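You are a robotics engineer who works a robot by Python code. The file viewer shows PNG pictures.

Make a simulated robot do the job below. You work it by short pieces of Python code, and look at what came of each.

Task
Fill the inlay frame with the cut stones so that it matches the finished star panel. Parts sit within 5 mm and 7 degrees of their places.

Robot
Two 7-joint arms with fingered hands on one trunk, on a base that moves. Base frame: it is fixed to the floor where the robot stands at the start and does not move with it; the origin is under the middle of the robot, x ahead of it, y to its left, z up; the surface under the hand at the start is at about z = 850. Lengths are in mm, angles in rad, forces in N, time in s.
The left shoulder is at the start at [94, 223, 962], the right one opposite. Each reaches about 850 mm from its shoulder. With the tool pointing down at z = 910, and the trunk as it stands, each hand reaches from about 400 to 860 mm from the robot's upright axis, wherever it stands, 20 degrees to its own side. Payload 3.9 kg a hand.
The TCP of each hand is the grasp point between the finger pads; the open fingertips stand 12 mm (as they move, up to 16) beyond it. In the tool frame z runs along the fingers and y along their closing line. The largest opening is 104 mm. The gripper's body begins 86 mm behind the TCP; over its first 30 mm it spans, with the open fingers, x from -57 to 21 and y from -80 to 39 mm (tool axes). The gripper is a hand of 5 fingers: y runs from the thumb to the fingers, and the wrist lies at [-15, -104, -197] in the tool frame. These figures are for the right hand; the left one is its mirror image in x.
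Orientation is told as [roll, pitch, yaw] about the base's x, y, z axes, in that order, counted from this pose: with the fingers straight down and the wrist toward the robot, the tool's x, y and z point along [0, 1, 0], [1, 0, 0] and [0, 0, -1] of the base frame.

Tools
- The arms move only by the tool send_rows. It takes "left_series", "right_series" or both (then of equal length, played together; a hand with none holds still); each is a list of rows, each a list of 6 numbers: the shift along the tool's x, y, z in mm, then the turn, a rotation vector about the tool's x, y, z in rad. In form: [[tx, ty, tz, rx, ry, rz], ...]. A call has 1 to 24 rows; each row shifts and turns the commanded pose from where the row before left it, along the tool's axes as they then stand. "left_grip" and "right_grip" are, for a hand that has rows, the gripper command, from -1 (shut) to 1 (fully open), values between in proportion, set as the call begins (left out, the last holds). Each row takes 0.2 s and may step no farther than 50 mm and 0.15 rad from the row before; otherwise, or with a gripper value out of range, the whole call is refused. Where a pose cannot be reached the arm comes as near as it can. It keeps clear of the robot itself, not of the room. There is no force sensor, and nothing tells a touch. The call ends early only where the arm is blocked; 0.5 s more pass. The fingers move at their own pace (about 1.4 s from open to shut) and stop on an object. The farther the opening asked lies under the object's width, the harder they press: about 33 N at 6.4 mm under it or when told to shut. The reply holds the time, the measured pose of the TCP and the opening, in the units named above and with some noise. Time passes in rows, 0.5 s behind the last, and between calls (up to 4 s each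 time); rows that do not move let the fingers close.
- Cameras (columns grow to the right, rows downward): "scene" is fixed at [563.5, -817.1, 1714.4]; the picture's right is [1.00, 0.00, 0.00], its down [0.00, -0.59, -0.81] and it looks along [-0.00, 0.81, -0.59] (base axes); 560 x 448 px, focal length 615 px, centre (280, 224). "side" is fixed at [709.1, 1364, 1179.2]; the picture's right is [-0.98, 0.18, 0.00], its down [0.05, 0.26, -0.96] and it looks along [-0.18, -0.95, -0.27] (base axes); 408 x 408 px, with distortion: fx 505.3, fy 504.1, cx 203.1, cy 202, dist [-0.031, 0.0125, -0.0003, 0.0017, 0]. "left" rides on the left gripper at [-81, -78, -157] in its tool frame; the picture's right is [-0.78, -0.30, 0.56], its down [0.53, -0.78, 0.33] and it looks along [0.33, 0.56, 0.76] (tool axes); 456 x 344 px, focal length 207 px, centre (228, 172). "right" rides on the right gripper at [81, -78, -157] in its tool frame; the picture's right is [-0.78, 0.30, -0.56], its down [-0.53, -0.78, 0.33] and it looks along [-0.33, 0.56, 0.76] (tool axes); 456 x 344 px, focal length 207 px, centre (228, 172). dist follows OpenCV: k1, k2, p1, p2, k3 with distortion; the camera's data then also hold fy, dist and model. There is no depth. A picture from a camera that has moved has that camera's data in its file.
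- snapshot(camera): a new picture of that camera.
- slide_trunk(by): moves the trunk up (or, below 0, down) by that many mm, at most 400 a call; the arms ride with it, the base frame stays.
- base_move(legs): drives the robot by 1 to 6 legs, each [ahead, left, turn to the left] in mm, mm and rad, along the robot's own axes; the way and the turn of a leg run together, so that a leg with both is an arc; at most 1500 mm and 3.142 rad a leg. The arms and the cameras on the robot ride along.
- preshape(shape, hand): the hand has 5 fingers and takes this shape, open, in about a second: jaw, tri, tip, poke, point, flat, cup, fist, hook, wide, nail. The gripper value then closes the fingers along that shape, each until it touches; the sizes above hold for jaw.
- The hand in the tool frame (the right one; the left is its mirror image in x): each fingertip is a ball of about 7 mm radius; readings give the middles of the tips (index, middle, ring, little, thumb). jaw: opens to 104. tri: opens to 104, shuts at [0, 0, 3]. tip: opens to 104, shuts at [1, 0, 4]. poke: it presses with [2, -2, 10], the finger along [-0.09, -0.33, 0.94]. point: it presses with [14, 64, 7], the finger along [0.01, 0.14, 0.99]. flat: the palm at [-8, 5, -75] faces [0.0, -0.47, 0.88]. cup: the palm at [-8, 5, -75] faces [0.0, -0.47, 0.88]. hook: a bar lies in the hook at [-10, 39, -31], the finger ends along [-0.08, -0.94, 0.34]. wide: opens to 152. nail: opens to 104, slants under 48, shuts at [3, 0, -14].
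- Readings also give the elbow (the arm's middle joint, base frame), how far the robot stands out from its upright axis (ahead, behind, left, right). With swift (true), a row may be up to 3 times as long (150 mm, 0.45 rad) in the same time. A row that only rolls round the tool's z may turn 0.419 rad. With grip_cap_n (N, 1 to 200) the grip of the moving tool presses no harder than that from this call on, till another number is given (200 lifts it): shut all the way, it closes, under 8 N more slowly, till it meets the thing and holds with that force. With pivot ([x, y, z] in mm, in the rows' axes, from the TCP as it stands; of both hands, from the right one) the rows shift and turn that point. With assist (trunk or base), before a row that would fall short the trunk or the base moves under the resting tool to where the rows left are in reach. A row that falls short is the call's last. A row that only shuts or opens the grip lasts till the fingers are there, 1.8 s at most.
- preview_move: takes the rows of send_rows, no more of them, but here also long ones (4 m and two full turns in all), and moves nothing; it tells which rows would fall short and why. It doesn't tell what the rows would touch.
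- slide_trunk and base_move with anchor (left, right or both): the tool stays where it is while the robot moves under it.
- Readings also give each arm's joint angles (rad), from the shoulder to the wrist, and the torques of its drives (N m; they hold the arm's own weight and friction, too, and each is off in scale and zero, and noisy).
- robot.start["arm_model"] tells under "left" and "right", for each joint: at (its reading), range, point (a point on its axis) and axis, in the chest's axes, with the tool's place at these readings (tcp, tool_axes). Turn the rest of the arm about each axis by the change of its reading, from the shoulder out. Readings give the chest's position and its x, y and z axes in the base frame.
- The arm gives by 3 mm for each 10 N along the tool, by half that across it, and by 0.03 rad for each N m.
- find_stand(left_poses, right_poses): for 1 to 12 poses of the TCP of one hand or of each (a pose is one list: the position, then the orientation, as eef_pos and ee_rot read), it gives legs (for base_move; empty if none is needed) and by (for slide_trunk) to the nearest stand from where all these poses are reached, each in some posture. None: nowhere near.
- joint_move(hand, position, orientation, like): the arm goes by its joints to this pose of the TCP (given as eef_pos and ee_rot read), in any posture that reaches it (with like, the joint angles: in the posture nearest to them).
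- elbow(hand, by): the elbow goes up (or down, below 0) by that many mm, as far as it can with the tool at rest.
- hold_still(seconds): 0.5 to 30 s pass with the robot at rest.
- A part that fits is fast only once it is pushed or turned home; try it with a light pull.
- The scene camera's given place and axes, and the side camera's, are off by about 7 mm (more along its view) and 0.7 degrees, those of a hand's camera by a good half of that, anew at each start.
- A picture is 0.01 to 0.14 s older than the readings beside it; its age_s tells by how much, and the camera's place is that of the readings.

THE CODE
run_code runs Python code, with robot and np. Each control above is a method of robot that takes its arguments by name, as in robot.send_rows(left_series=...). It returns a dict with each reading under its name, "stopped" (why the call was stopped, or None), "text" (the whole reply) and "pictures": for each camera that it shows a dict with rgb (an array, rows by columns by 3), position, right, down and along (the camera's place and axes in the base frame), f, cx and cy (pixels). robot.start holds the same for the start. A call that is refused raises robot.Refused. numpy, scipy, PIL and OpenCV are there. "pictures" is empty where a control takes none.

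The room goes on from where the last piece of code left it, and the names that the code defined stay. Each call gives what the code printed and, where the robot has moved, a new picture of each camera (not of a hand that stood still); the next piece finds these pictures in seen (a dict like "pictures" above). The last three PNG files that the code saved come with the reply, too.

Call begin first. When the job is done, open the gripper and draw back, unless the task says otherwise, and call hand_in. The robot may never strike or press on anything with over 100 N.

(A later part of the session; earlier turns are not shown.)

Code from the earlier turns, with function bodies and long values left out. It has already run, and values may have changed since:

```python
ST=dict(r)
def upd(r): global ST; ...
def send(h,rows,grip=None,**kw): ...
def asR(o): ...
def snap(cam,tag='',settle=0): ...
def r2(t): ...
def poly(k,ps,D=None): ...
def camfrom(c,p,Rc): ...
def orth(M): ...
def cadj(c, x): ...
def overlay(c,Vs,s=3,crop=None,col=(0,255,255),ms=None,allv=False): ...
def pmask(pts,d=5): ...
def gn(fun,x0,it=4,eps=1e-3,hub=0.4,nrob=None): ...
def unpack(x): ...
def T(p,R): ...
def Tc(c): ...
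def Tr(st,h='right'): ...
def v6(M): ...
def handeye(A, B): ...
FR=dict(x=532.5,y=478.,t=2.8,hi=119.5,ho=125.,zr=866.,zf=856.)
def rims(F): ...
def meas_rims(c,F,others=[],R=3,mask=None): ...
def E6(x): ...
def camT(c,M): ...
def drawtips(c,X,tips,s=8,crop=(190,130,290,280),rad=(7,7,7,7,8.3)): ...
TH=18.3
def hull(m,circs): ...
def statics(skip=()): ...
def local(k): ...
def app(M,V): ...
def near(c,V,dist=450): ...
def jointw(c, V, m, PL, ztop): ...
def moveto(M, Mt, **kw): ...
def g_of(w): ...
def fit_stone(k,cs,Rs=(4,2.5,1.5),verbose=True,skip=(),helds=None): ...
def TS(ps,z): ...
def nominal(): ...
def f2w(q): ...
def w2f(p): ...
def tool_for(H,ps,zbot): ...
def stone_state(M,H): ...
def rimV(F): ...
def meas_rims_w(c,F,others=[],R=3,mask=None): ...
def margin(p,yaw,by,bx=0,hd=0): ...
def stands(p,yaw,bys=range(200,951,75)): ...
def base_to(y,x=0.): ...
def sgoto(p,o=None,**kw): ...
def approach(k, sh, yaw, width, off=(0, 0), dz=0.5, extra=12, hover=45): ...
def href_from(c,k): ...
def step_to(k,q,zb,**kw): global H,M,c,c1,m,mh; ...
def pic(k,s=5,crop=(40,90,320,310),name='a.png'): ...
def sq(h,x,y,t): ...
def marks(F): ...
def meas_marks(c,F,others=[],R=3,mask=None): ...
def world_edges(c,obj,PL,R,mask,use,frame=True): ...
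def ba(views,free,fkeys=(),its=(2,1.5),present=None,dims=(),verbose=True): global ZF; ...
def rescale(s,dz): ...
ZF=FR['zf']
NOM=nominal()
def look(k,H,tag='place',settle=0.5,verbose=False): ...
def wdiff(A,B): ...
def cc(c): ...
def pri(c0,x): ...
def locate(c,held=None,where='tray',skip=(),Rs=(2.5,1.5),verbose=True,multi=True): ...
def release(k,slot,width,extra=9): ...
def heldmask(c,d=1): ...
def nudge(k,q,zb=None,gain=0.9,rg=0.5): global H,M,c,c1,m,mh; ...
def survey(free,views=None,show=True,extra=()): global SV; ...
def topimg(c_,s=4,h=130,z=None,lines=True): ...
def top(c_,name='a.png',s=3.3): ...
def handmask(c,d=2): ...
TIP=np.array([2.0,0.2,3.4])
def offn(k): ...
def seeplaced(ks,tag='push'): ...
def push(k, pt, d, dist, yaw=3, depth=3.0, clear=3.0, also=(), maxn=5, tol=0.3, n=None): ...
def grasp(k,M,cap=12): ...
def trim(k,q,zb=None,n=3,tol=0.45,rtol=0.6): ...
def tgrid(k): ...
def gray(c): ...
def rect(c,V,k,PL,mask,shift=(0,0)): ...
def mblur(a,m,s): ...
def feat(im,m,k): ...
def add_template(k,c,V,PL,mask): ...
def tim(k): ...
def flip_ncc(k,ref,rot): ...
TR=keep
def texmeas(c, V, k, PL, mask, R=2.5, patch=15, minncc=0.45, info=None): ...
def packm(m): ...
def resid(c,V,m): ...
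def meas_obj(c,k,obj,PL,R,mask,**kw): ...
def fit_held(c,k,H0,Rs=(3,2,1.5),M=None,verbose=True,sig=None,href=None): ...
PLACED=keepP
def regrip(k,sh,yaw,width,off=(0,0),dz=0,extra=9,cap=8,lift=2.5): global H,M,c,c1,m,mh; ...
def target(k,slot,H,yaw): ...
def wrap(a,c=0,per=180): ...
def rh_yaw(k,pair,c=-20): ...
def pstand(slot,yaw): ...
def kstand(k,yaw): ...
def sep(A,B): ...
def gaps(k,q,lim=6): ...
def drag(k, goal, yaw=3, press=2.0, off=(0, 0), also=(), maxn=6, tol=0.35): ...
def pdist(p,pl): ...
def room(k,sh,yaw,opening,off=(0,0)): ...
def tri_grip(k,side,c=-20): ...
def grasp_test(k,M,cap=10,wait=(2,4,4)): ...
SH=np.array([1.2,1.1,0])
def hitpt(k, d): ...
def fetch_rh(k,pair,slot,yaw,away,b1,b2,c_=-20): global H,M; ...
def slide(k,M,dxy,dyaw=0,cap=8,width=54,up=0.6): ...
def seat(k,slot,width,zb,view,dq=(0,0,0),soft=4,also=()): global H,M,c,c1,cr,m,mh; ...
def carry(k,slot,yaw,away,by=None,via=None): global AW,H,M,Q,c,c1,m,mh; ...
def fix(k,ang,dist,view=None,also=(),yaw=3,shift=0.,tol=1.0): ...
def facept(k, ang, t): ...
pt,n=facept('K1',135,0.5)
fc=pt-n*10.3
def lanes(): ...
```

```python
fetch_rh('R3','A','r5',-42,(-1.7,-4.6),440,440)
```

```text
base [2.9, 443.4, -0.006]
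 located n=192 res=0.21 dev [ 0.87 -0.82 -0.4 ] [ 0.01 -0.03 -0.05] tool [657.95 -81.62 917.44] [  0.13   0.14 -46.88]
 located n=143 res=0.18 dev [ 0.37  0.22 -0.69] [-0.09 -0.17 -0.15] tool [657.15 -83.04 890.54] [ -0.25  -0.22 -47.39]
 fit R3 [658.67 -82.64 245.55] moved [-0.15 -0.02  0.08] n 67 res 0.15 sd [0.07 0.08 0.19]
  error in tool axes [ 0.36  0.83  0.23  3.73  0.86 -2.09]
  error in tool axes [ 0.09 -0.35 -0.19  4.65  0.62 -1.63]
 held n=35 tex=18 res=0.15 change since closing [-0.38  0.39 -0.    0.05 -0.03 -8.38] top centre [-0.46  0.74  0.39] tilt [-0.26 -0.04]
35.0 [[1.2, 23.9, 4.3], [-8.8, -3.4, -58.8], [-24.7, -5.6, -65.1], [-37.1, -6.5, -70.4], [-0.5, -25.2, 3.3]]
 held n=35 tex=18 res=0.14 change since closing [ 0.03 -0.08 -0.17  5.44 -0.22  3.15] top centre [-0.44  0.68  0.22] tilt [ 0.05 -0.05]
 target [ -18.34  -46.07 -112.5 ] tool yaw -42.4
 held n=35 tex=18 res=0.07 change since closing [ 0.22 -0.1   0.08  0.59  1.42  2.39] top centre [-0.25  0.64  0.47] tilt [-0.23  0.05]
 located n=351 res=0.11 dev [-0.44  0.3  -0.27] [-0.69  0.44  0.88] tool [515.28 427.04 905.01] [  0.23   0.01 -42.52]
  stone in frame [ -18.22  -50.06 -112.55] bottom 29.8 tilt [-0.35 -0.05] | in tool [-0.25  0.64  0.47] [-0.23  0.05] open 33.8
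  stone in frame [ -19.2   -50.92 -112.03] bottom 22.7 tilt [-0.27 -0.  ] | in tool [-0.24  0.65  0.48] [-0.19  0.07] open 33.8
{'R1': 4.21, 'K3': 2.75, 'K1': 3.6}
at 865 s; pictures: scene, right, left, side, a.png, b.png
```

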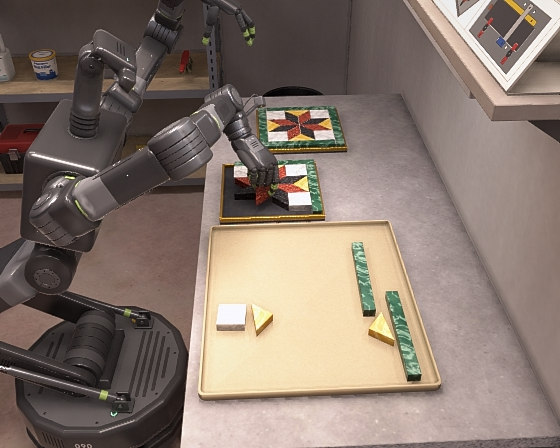

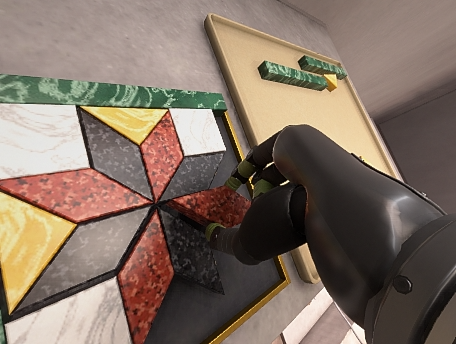

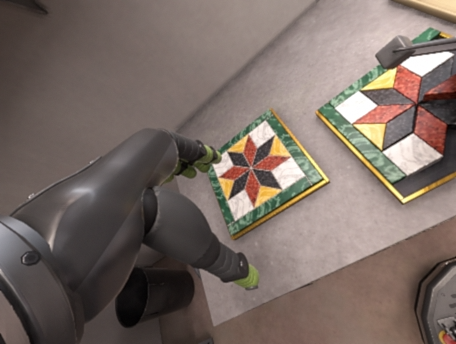

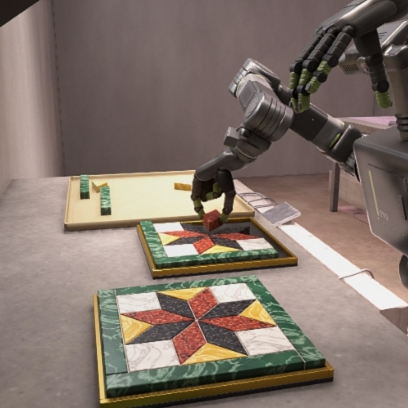

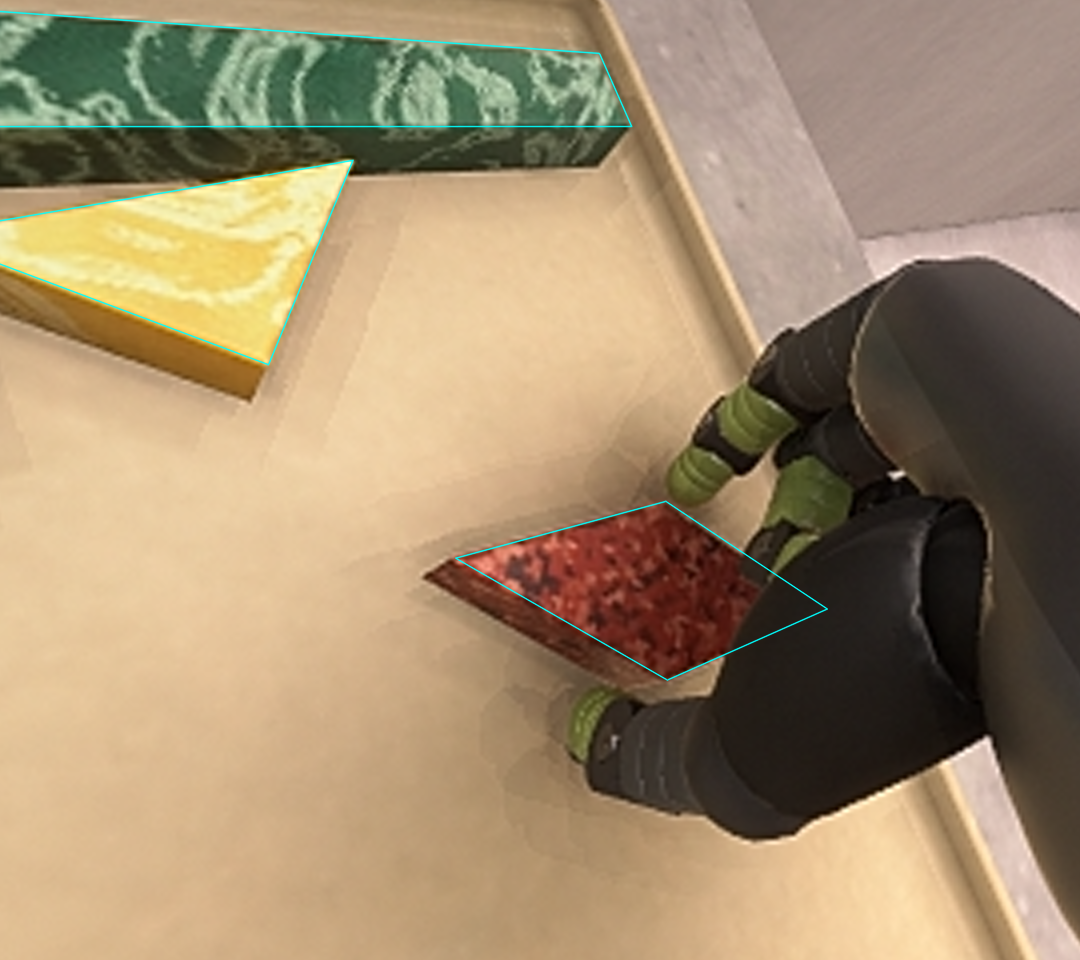

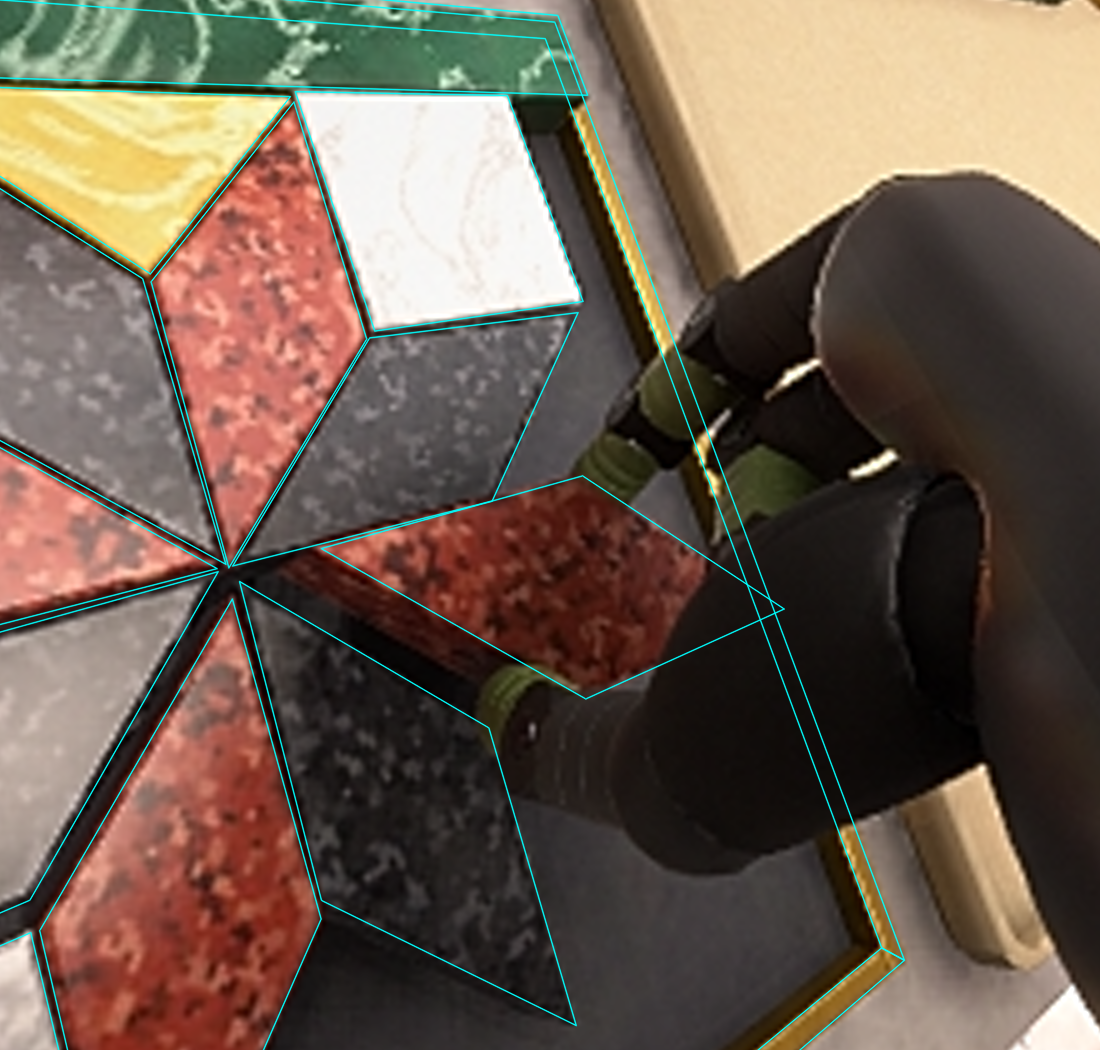

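```python
seat('R3','r5',37.5,13,([520,420,945],0),dq=(0.5,-0.3,0),also=['K1','K3'])
```

```text
gaps now {'R1': 4.21, 'K3': 2.75, 'K1': 3.6} at target {'K4': 2.92, 'R1': 2.4, 'K2': 4.5, 'R2': 3.27, 'K3': 1.39, 'R4': 4.74, 'K1': 1.58}
  stone in frame [ -19.43  -49.71 -112.58] bottom 13.1 tilt [0.42 0.18] | in tool [-0.24  0.64  0.46] [-0.19  0.03] open 33.8
 gaps now {'R1': 3.92, 'K3': 2.99, 'K1': 2.99}
  stone in frame [ -17.33  -46.09 -112.7 ] bottom 13.8 tilt [-0.21 -0.32] | in tool [-0.21  0.7   0.47] [-0.23  0.17] open 34.2
  stone in frame [ -17.5   -46.02 -113.16] bottom 13.2 tilt [-0.65 -0.76] | in tool [-0.14  0.56  0.6 ] [-0.27  0.8 ] open 33.3
 gaps now {'K4': 2.79, 'R1': 2.06, 'K2': 3.8, 'R2': 2.56, 'K3': 1.13, 'R4': 5.25, 'K1': 2.08}
ba n=789 res=0.09 {} {} view dev rms [0.21 0.31 0.36 0.72 0.81 0.62]
   R3 r5 off nominal [ 0.48  2.42 -1.54] sd [0.09 0.1  0.25] moved [-1.62  1.2  -0.88]
   K1 r4 off nominal [ 1.57  2.59 -1.79] sd [0.08 0.08 0.22] moved [-0.02  0.02 -0.12]
   K3 r6 off nominal [ 1.9   2.31 -1.2 ] sd [0.09 0.09 0.24] moved [ 0.27 -0.13 -0.38]
released at [ 2.04  1.15 -0.66] gaps {'K4': 2.7, 'R1': 2.39, 'K2': 3.72, 'R2': 2.51, 'K3': 2.71, 'R4': 3.93, 'K1': 0.72}
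at 876 s; pictures: scene, right, side, a.png
```

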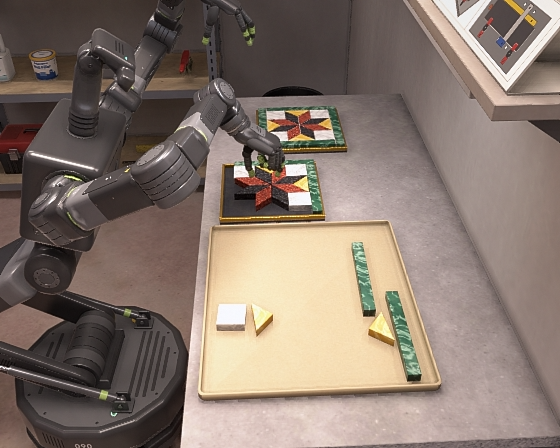

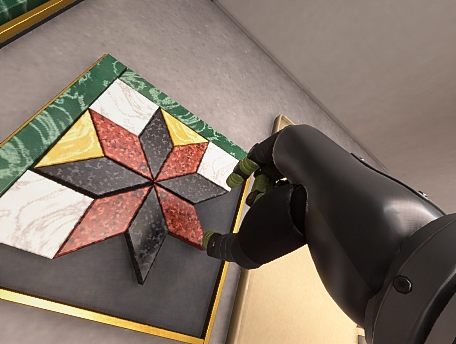

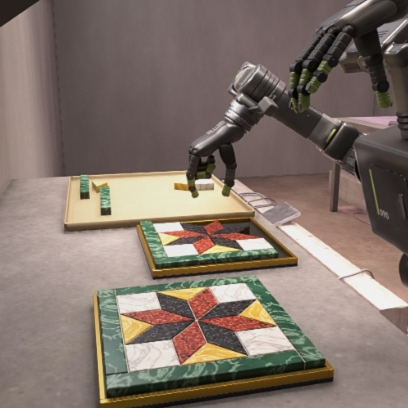

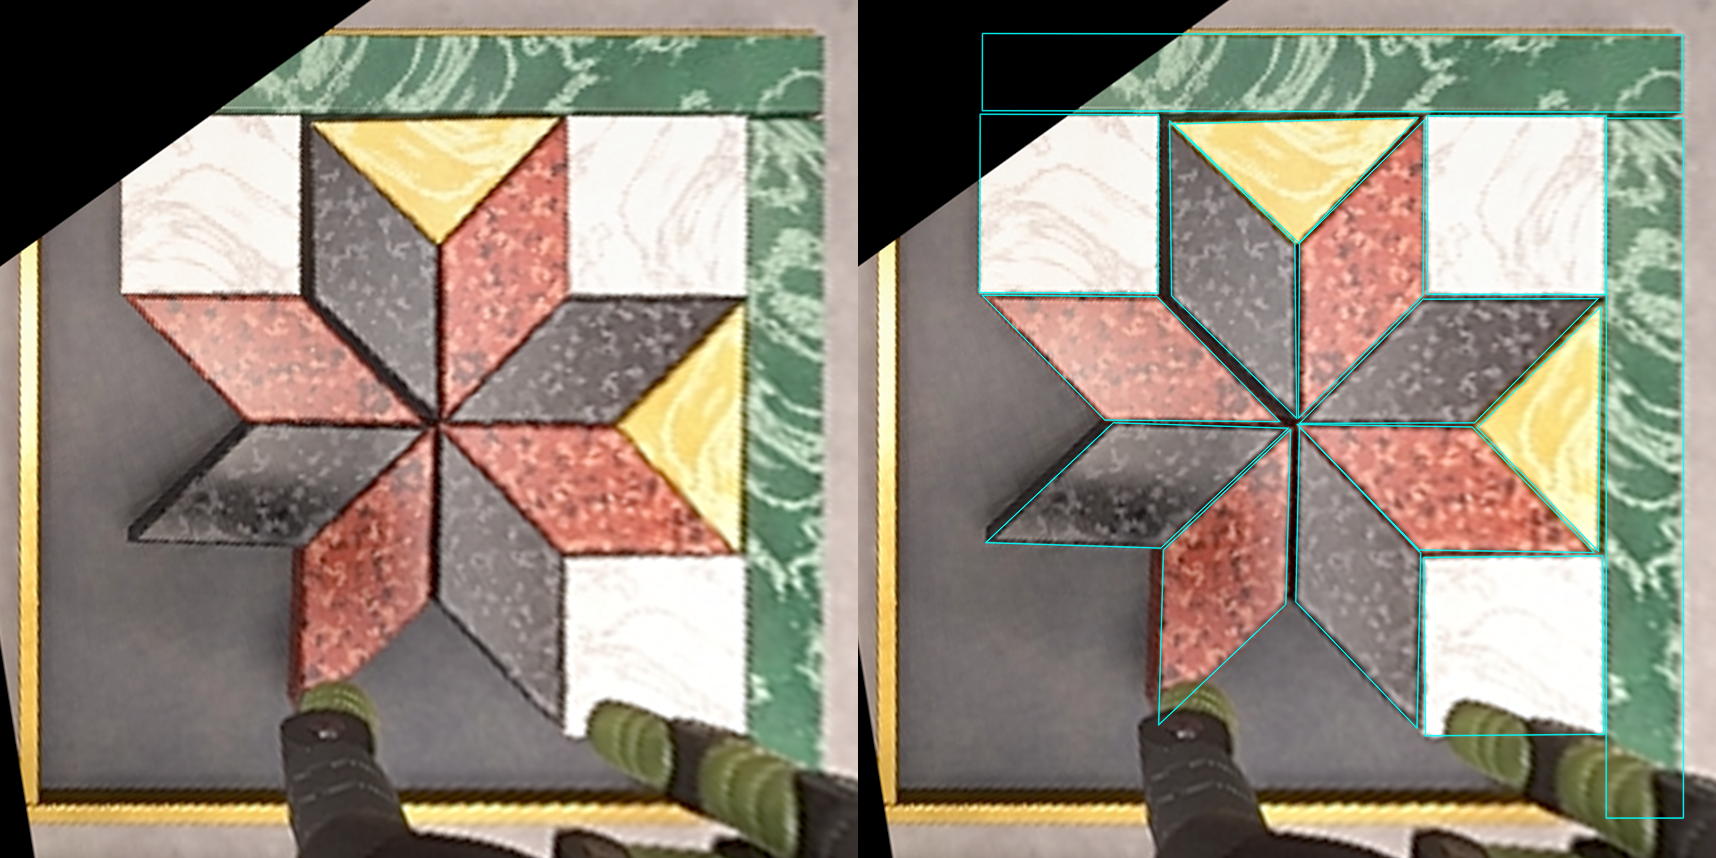

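```python
pt,n=facept('R3',0,0.6); print(pt,n)
fc=pt-n*10.3; print({m_:round(pdist(fc,poly(m_[0],w2f(v)))-7.3,1) for m_,v in PLACED.items() if pdist(fc,poly(m_[0],w2f(v)))<25})
push('R3',pt,n,0.9,yaw=3,n=n,depth=2.0,tol=0.45)
survey(['R3','K1','K3'],[([520,410,945],0)]); print(gaps('R3',w2f(PLACED['R3'])))
print(gaps('W1',NOM['sSW']+SH),gaps('Y2',NOM['tW']+SH),gaps('Y4',NOM['tS']+SH))
```

```text
[-38.45 -68.3 ] [ 1.   -0.03]
{'R3': np.float64(3.0)}
   {'R3': array([ 0.55,  2.42, -1.45])}
   {'R3': array([ 0.66,  2.33, -1.43])}
   finger error [-0.23 -0.51  0.44]
   {'R3': array([ 1.46,  2.31, -0.29])}
   moved 0.91 finger 0.55
ba n=812 res=0.09 {} {} view dev rms [0.   0.43 0.75 0.58 0.48 0.54]
   R3 r5 off nominal [ 1.33  2.36 -0.43] sd [0.09 0.09 0.26] moved [-0.13  0.05 -0.14]
   K1 r4 off nominal [ 1.68  2.55 -1.77] sd [0.08 0.08 0.21] moved [ 0.11 -0.03  0.02]
   K3 r6 off nominal [ 1.91  2.34 -1.2 ] sd [0.1  0.09 0.24] moved [0.01 0.03 0.01]
{'K4': 2.75, 'R1': 2.41, 'K2': 3.5, 'R2': 2.3, 'K3': 2.04, 'R4': 3.71, 'K1': 0.4}
{'K1': 2.6, 'R3': 1.17} {'W3': 3.35, 'R4': 1.19, 'K1': -0.44} {'W4': 3.55, 'K3': 2.07, 'R3': 2.38}
at 888 s; pictures: scene, right, side, a.png
```

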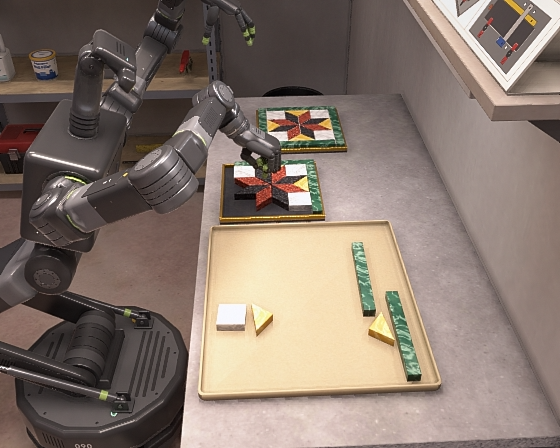

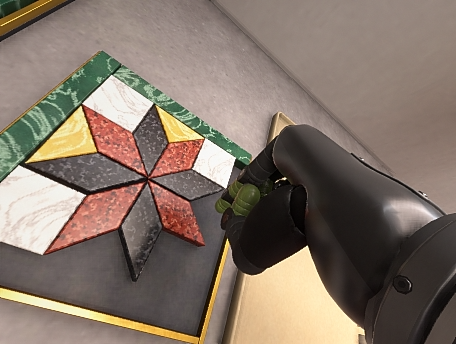

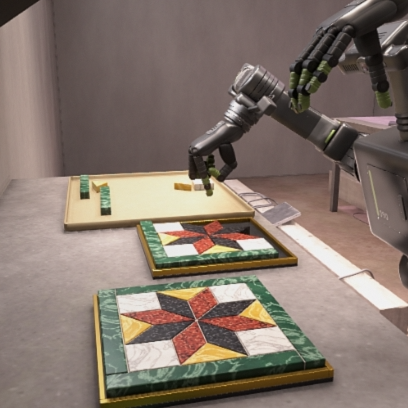

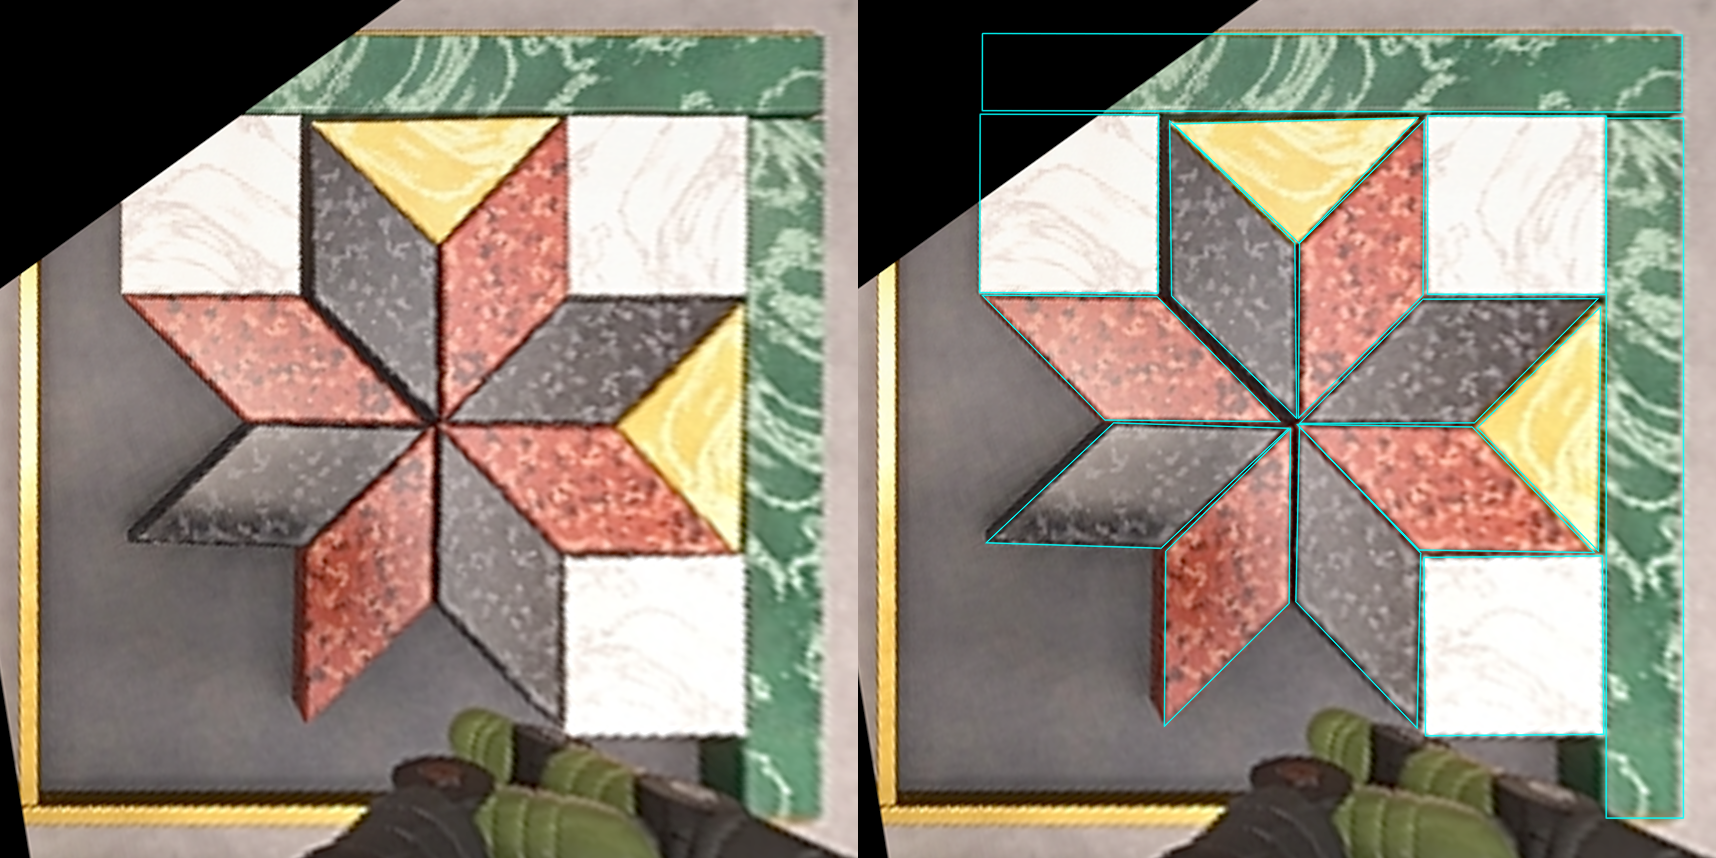

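```python
def push2(k,pt,d,stop,first=0.0,inc=0.7,maxf=3.0,yaw=3,depth=2.,clear=3.,also=(),n=None):
    # as push, but ends when stop(offset from nominal) holds, or the finger is maxf past the face
    if ST['right_shape']!='poke': upd(robot.preshape(shape='poke',hand='right')); upd(robot.hold_still(seconds=1))
    d=np.array(d,float); d/=np.linalg.norm(d); n=d if n is None else np.array(n,float)/np.linalg.norm(n); R=asR(yaw)
    dw=np.r_[r2(FR['t'])@d,0]; b=np.r_[f2w(np.r_[np.array(pt)-n*7.3-d*clear,0])[:2],ZF+TH-depth]; p=b-R@TIP
    sgoto(p+[0,0,22],R); c,M=seeplaced([k])
    moveto(M,T(p+[0,0,depth+9],R),step=4); c=snap('right','push',0.5); c1,M,m=locate(c,None,'frame',verbose=False)
    moveto(M,T(p,R),step=3); c,M=seeplaced([k]); print('   finger error',M[:3,3]-p)
    todo=clear-1+first-(M[:3,3]-p)@dw
    for i in range(8):
        nn=max(1,int(np.ceil(todo/1.0))); send('right',[list(np.r_[R.T@dw*todo/nn,0,0,0])]*nn)
        c,M=seeplaced([k]+list(also)); f=(M[:3,3]-p)@dw-clear; print('   finger %.2f'%f)
        if stop(offn(k)) or f>maxf: break
        todo=inc
    send('right',[list(np.r_[R.T@(-dw*1.2),0,0,0])]*2+[list(np.r_[R.T@[0,0,7],0,0,0])]*4)
pt,n=facept('K1',-45,0.72); print(pt,n)
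fc=pt-n*10.3; print({m_:round(pdist(fc,poly(m_[0],w2f(v)))-7.3,1) for m_,v in PLACED.items() if pdist(fc,poly(m_[0],w2f(v)))<25})
push2('K1',pt,n,lambda e:e[2]>-0.9,first=0.5,inc=0.6,maxf=2.2,n=n)
survey(['R3','K1','R4'],[([520,410,945],0)]); print(gaps('K1',w2f(PLACED['K1'])))
print(gaps('W1',NOM['sSW']+SH),gaps('Y2',NOM['tW']+SH),gaps('Y4',NOM['tS']+SH))
```

```text
[-80.51 -24.17] [ 0.68 -0.73]
{'K1': np.float64(3.0)}
   {'K1': array([ 1.84,  2.54, -1.78])}
   {'K1': array([ 2.05,  2.62, -1.74])}
   finger error [ 0.06 -0.86  0.92]
   {'K1': array([ 2.05,  2.56, -1.49])}
   finger -0.26
   {'K1': array([ 2.05,  2.55, -1.48])}
   finger -0.25
   {'K1': array([ 2.31,  2.33, -1.05])}
   finger 0.40
   {'K1': array([ 2.59,  2.13, -0.39])}
   finger 2.07
ba n=777 res=0.10 {} {} view dev rms [0.18 0.17 0.31 0.29 0.75 0.98]
   R3 r5 off nominal [ 1.37  2.34 -0.41] sd [0.11 0.11 0.29] moved [ 0.03 -0.02  0.02]
   K1 r4 off nominal [ 2.42  1.95 -0.19] sd [0.1  0.09 0.26] moved [-0.16 -0.19  0.2 ]
   R4 r3 off nominal [-0.16  2.05 -0.42] sd [0.08 0.08 0.21] moved [0.09 0.04 0.09]
{'K4': 1.58, 'R1': 2.71, 'K2': 3.22, 'R2': 2.04, 'K3': 3.05, 'R4': 1.48, 'R3': 0.51}
{'K1': 2.21, 'R3': 1.22} {'W3': 3.35, 'R4': 1.29, 'K1': 1.75} {'W4': 3.55, 'K3': 2.07, 'R3': 2.34}
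at 900 s; pictures: scene, side, a.png
```

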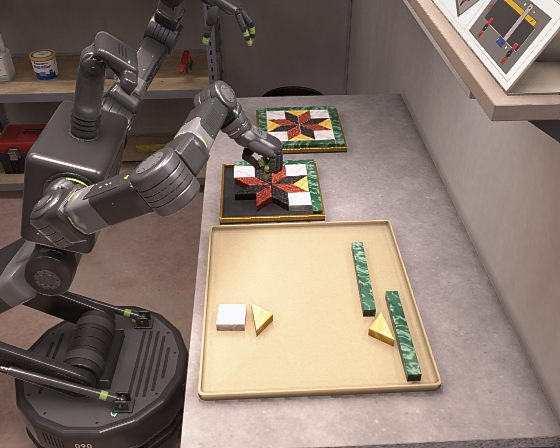

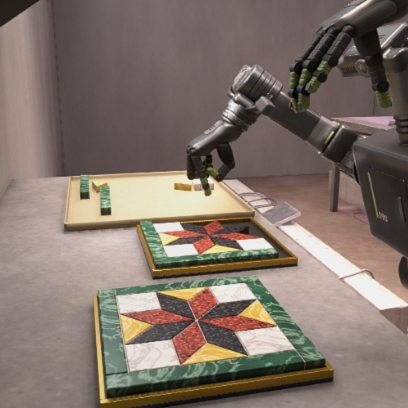

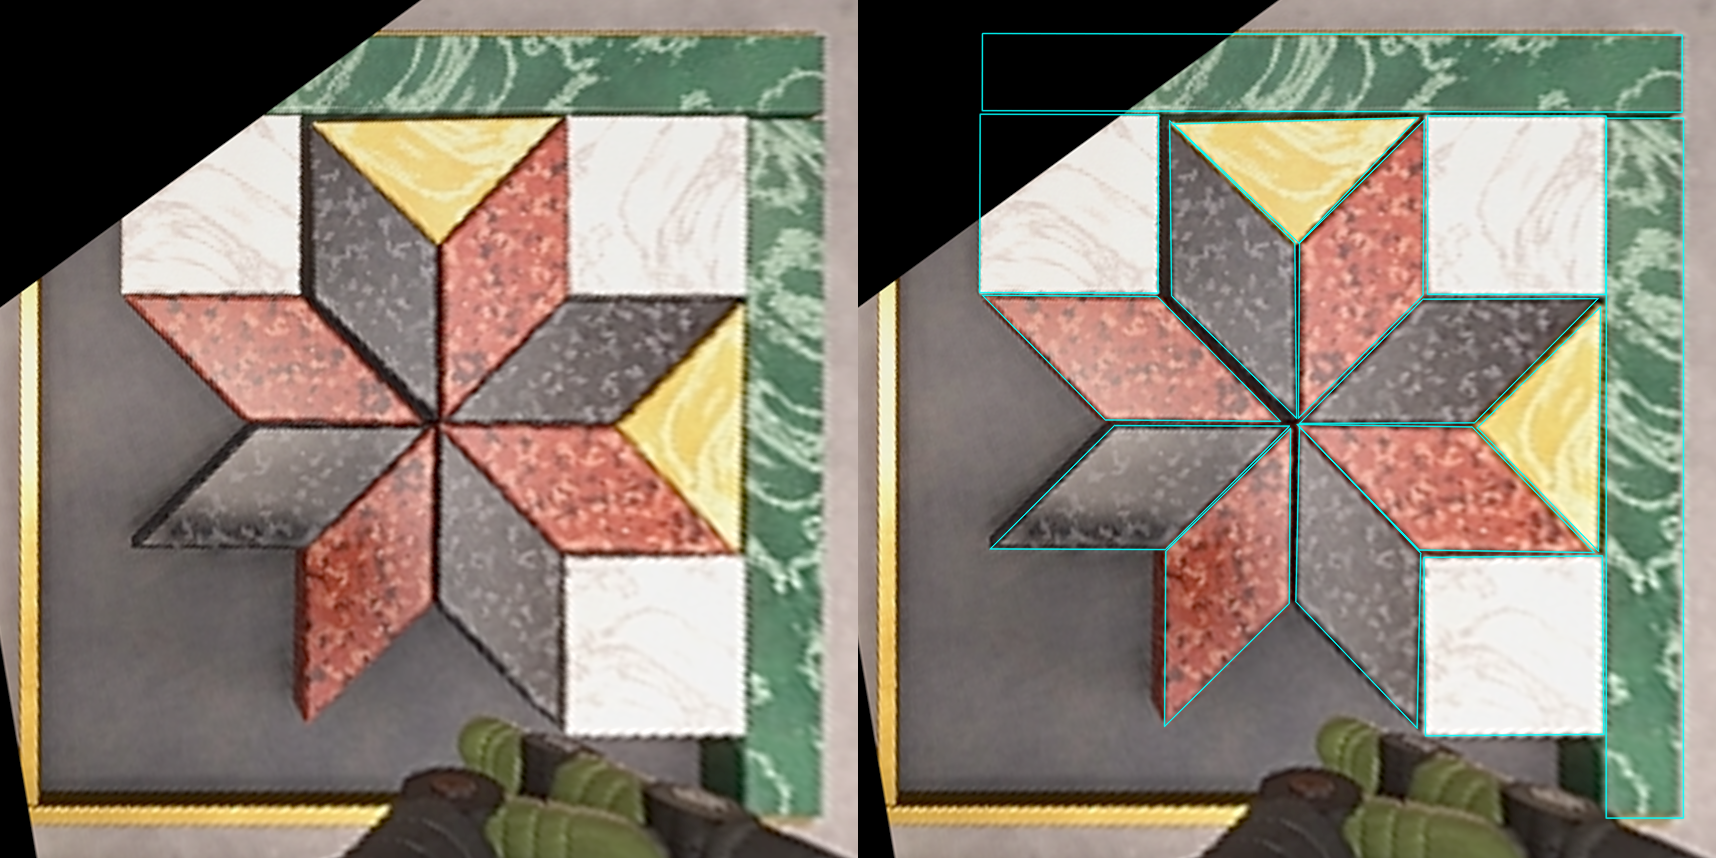

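```python
y=TR['W1'][2]-90
print(room('W1','tri',y,66)); print(kstand('W1',y)); print(pstand('sSW',-87)); print(pstand('sSW',3))
print(room('W1','tri',TR['W1'][2],62))
print(kstand('Y2',9.65)); print(pstand('tW',3)); print(kstand('Y4',11)); print(pstand('tS',-87))
```

```text
{'thumb': ('Y2', 29.9, 'self', 5.8, [463.0, 64.0]), 'nail': ('Y2', 34.3, 'self', 14.0, [463.0, 70.0]), 'index': ('Y2', 32.7, 'self', 5.7, [471.0, -17.0]), 'middle': ('Y2', 51.0, 'self', 5.7, [452.0, -17.0])}
{0: 0.17, 75: 0.26, 150: 0.24, 225: 0.23, 300: 0.2, 375: 0.12, 450: 0.04, 525: 0.04, 600: 0.09, 675: 0.22}
{375: 0.17, 450: 0.25, 525: 0.23, 600: 0.23, 675: 0.2, 750: 0.13, 825: 0.07}
{375: 0.53, 450: 0.37, 525: 0.26, 600: 0.22, 675: 0.24, 750: 0.33, 825: 0.27}
{'thumb': ('Y2', 72.0, 'self', 3.8, [423.0, 23.0]), 'nail': ('Y2', 80.1, 'self', 12.0, [417.0, 24.0]), 'index': ('Y2', -4.5, 'self', 3.7, [500.0, 32.0]), 'middle': ('Y2', -1.1, 'self', 3.7, [500.0, 13.0])}
{0: 0.62, 75: 0.48, 150: 0.4, 225: 0.39, 300: 0.43, 375: 0.33, 450: 0.06, 525: -0.11, 600: -0.26, 675: -0.4}
{375: 0.45, 450: 0.46, 525: 0.3, 600: 0.2, 675: 0.16, 750: 0.19, 825: 0.29}
{0: 0.38, 75: 0.43, 150: 0.32, 225: 0.16, 300: -0.08, 375: -0.19, 450: -0.27, 525: -0.4, 600: -0.53, 675: -0.64}
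{375: 0.14, 450: 0.24, 525: 0.23, 600: 0.25, 675: 0.2, 750: 0.2, 825: 0.17}
at 900 s; pictures: none, as the robot has not moved
```

```python
sgoto([540,300,960],0); base_to(190)
sgoto([500,80,960],-45)
M=approach('W1','tri',TR['W1'][2]-90,54,dz=0.2,extra=12)
```

```text
base [1.9, 180.4, 0.001]
 located n=62 res=0.14 dev [ 0.54  0.22 -0.31] [-0.03 -0.14  0.06] tool [463.4   23.63 919.93] [  0.08   0.07 -90.77]
 located n=64 res=0.16 dev [-0.    0.39 -0.36] [-0.07 -0.12  0.06] tool [461.71  22.21 889.54] [  0.1   -0.02 -90.75]
 fit W1 [461.98  22.78  -1.08] moved [-0.27 -0.15 -0.29] n 67 res 0.14 sd [0.07 0.06 0.2 ]
  error in tool axes [-0.19  0.9  -0.71 -0.86 -0.14  3.79]
  error in tool axes [-0.29 -0.49  0.26 -3.22 -1.71 -6.07]
at 915 s; pictures: scene, right, left, side, a.png
```

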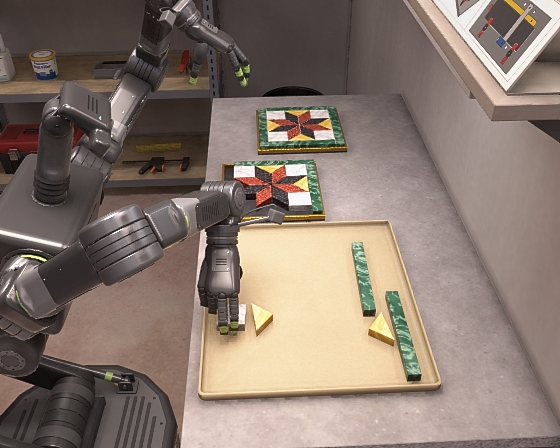

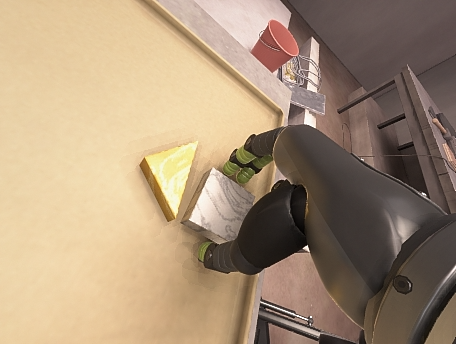

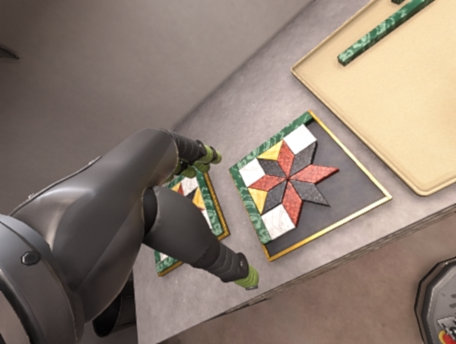

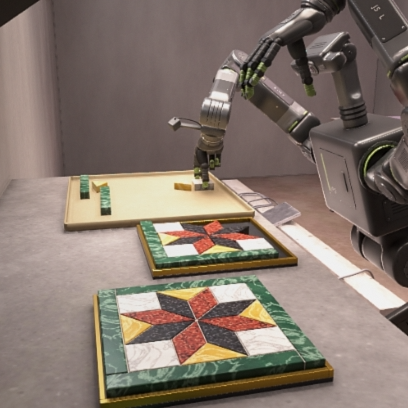

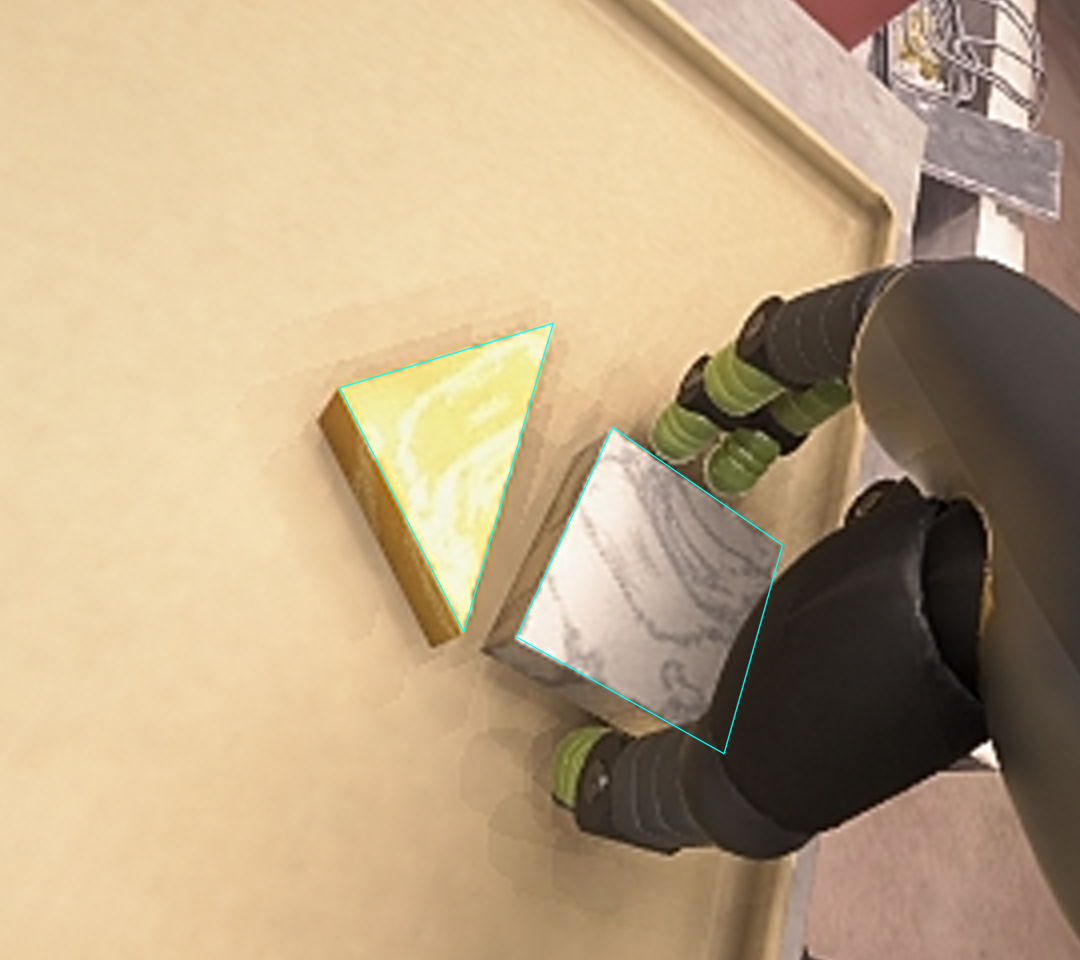

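```python
H=grasp('W1',M,12)
assert ST['right_opening']>45
carry('W1','sSW',-87,(-2.5,-2.0),by=500,via=([520,100,945],-75)); print(gaps('W1',stone_state(M,H)[0]))
```

```text
held n=47 tex=26 res=0.17 change since closing [-0.17 -0.33 -0.01  0.02 -0.02 -6.  ] top centre [ 0.11  0.16 -0.06] tilt [0.19 0.1 ]
47.8 [[8.7, 31.1, 4.2], [-8.5, 30.7, 3.5], [-24.8, -4.1, -65.6], [-37.2, -6.0, -69.9], [0.1, -31.7, 2.6]]
 held n=47 tex=26 res=0.14 change since closing [ 0.26 -0.28 -0.29  5.35 -1.06 17.57] top centre [ 0.37 -0.1  -0.35] tilt [0.49 0.04]
 target [-65.5 -65.6   0. ] tool yaw -86.2
 base [-1.1, 501.3, -0.001]
 held n=47 tex=26 res=0.11 change since closing [ 0.26 -0.21 -0.07  4.56 -1.16 11.59] top centre [ 0.37 -0.03 -0.14] tilt [0.45 0.03]
 located n=248 res=0.12 dev [-0.23  0.18 -0.51] [-0.18  0.07  0.03] tool [466.46 406.06 903.03] [  0.02  -0.36 -86.03]
  stone in frame [-67.91 -67.98   0.52] bottom 28.4 tilt [-0.05 -0.09] | in tool [ 0.37 -0.03 -0.14] [0.45 0.03] open 47.5
  stone in frame [-67.64 -67.05  -0.02] bottom 23.2 tilt [ 0.06 -0.07] | in tool [ 0.4  -0.04 -0.18] [ 0.47 -0.01] open 47.5
{'K1': 3.67, 'R3': 3.36}
at 927 s; pictures: scene, right, left, side, b.png
```

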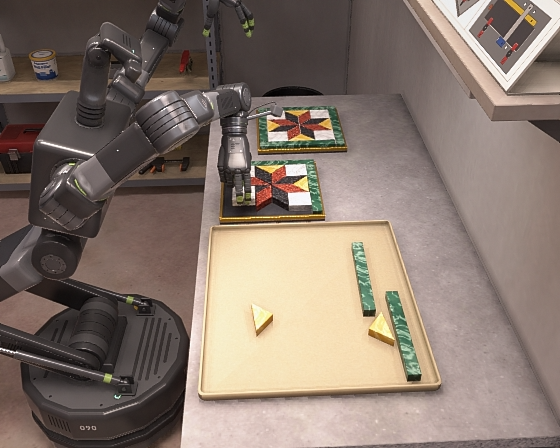

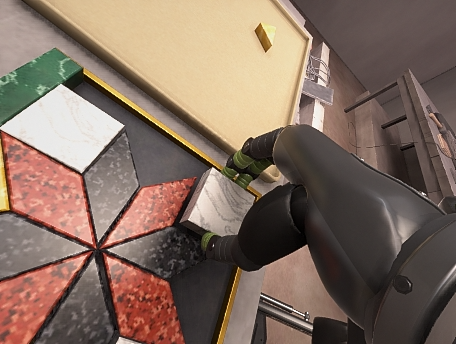

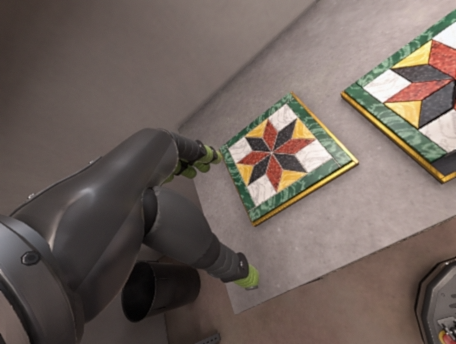

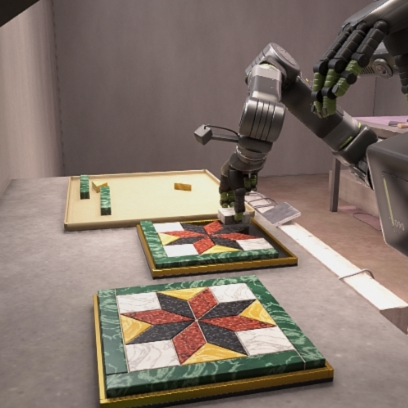

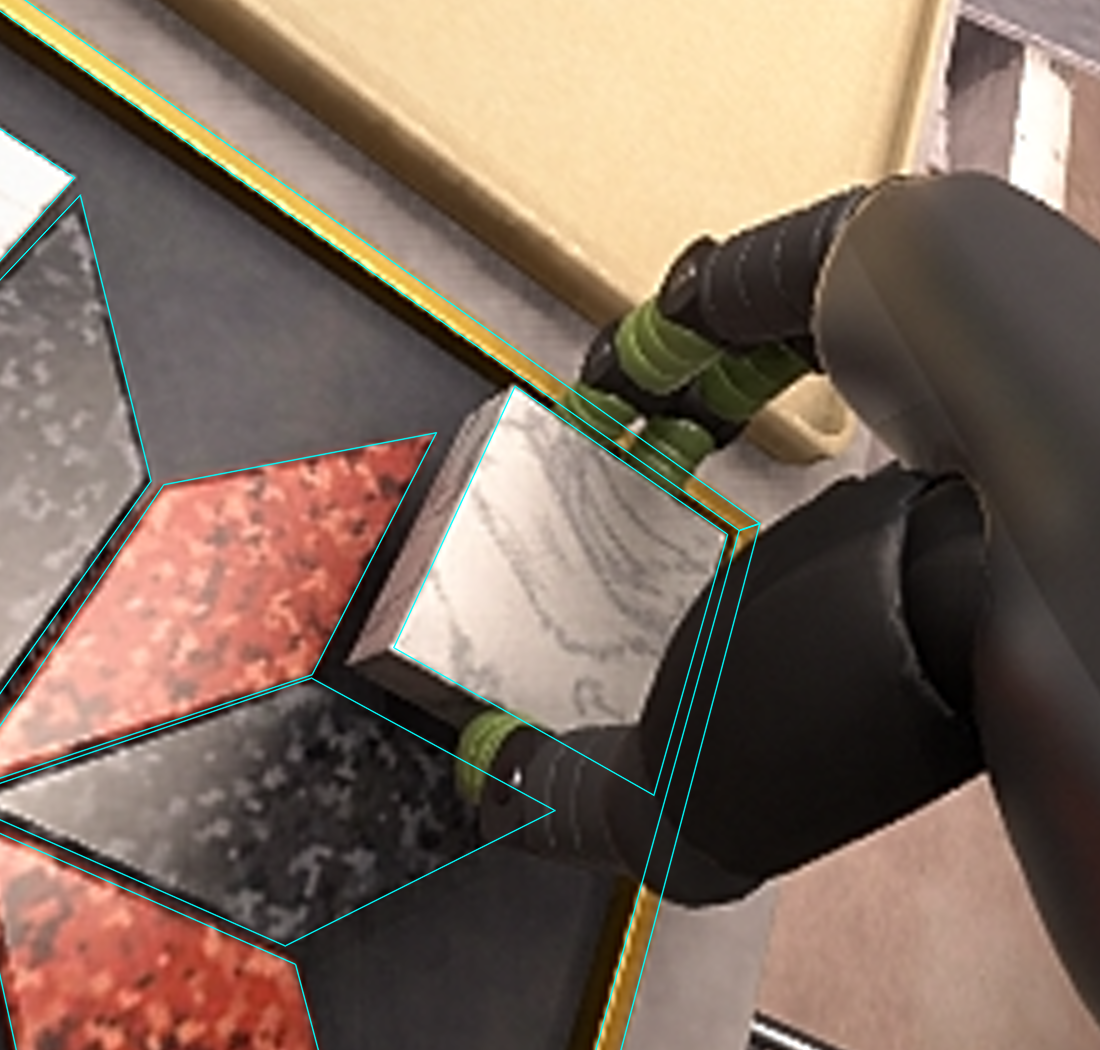

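```python
seat('W1','sSW',54,13.3,([500,400,945],-15),dq=(0.0,0.0,0),also=['K1','R3']); lanes()
```

```text
gaps now {'K1': 3.67, 'R3': 3.36} at target {'K1': 2.21, 'R3': 1.22}
  stone in frame [-68.16 -68.26   0.  ] bottom 14.3 tilt [ 0.09 -0.09] | in tool [ 0.4  -0.04 -0.17] [0.46 0.02] open 47.5
 gaps now {'K1': 4.87, 'R3': 3.88}
  stone in frame [-66.2  -65.96   0.62] bottom 13.4 tilt [ 0.24 -0.16] | in tool [ 0.03 -0.   -0.16] [ 0.58 -0.18] open 47.2
  stone in frame [-66.01 -65.72   0.24] bottom 13.2 tilt [ 0.31 -0.21] | in tool [ 0.23 -0.32  0.06] [ 0.63 -0.29] open 49.3
 gaps now {'K1': 2.21, 'R3': 1.62}
ba n=700 res=0.09 {} {} view dev rms [0.29 0.02 0.55 0.03 0.62 0.45]
   W1 sSW off nominal [0.76 2.34 1.46] sd [0.08 0.08 0.23] moved [-0.    1.35  1.22]
   K1 r4 off nominal [ 2.31  1.98 -0.26] sd [0.08 0.08 0.2 ] moved [-0.12  0.03 -0.07]
   R3 r5 off nominal [ 1.36  2.34 -0.33] sd [0.08 0.09 0.23] moved [-0.    0.    0.08]
released at [0.7  0.99 0.24] gaps {'K1': 0.32, 'R3': 1.06}
W lane {'G3': 27.2, 'W3': 26.4, 'R4': 27.2, 'K1': 29.5, 'W1': 26.1}
S lane {'G1': 2.0, 'W4': 26.9, 'K3': 29.2, 'R3': 29.7, 'W1': 27.6}
at 939 s; pictures: scene, right, side, a.png
```

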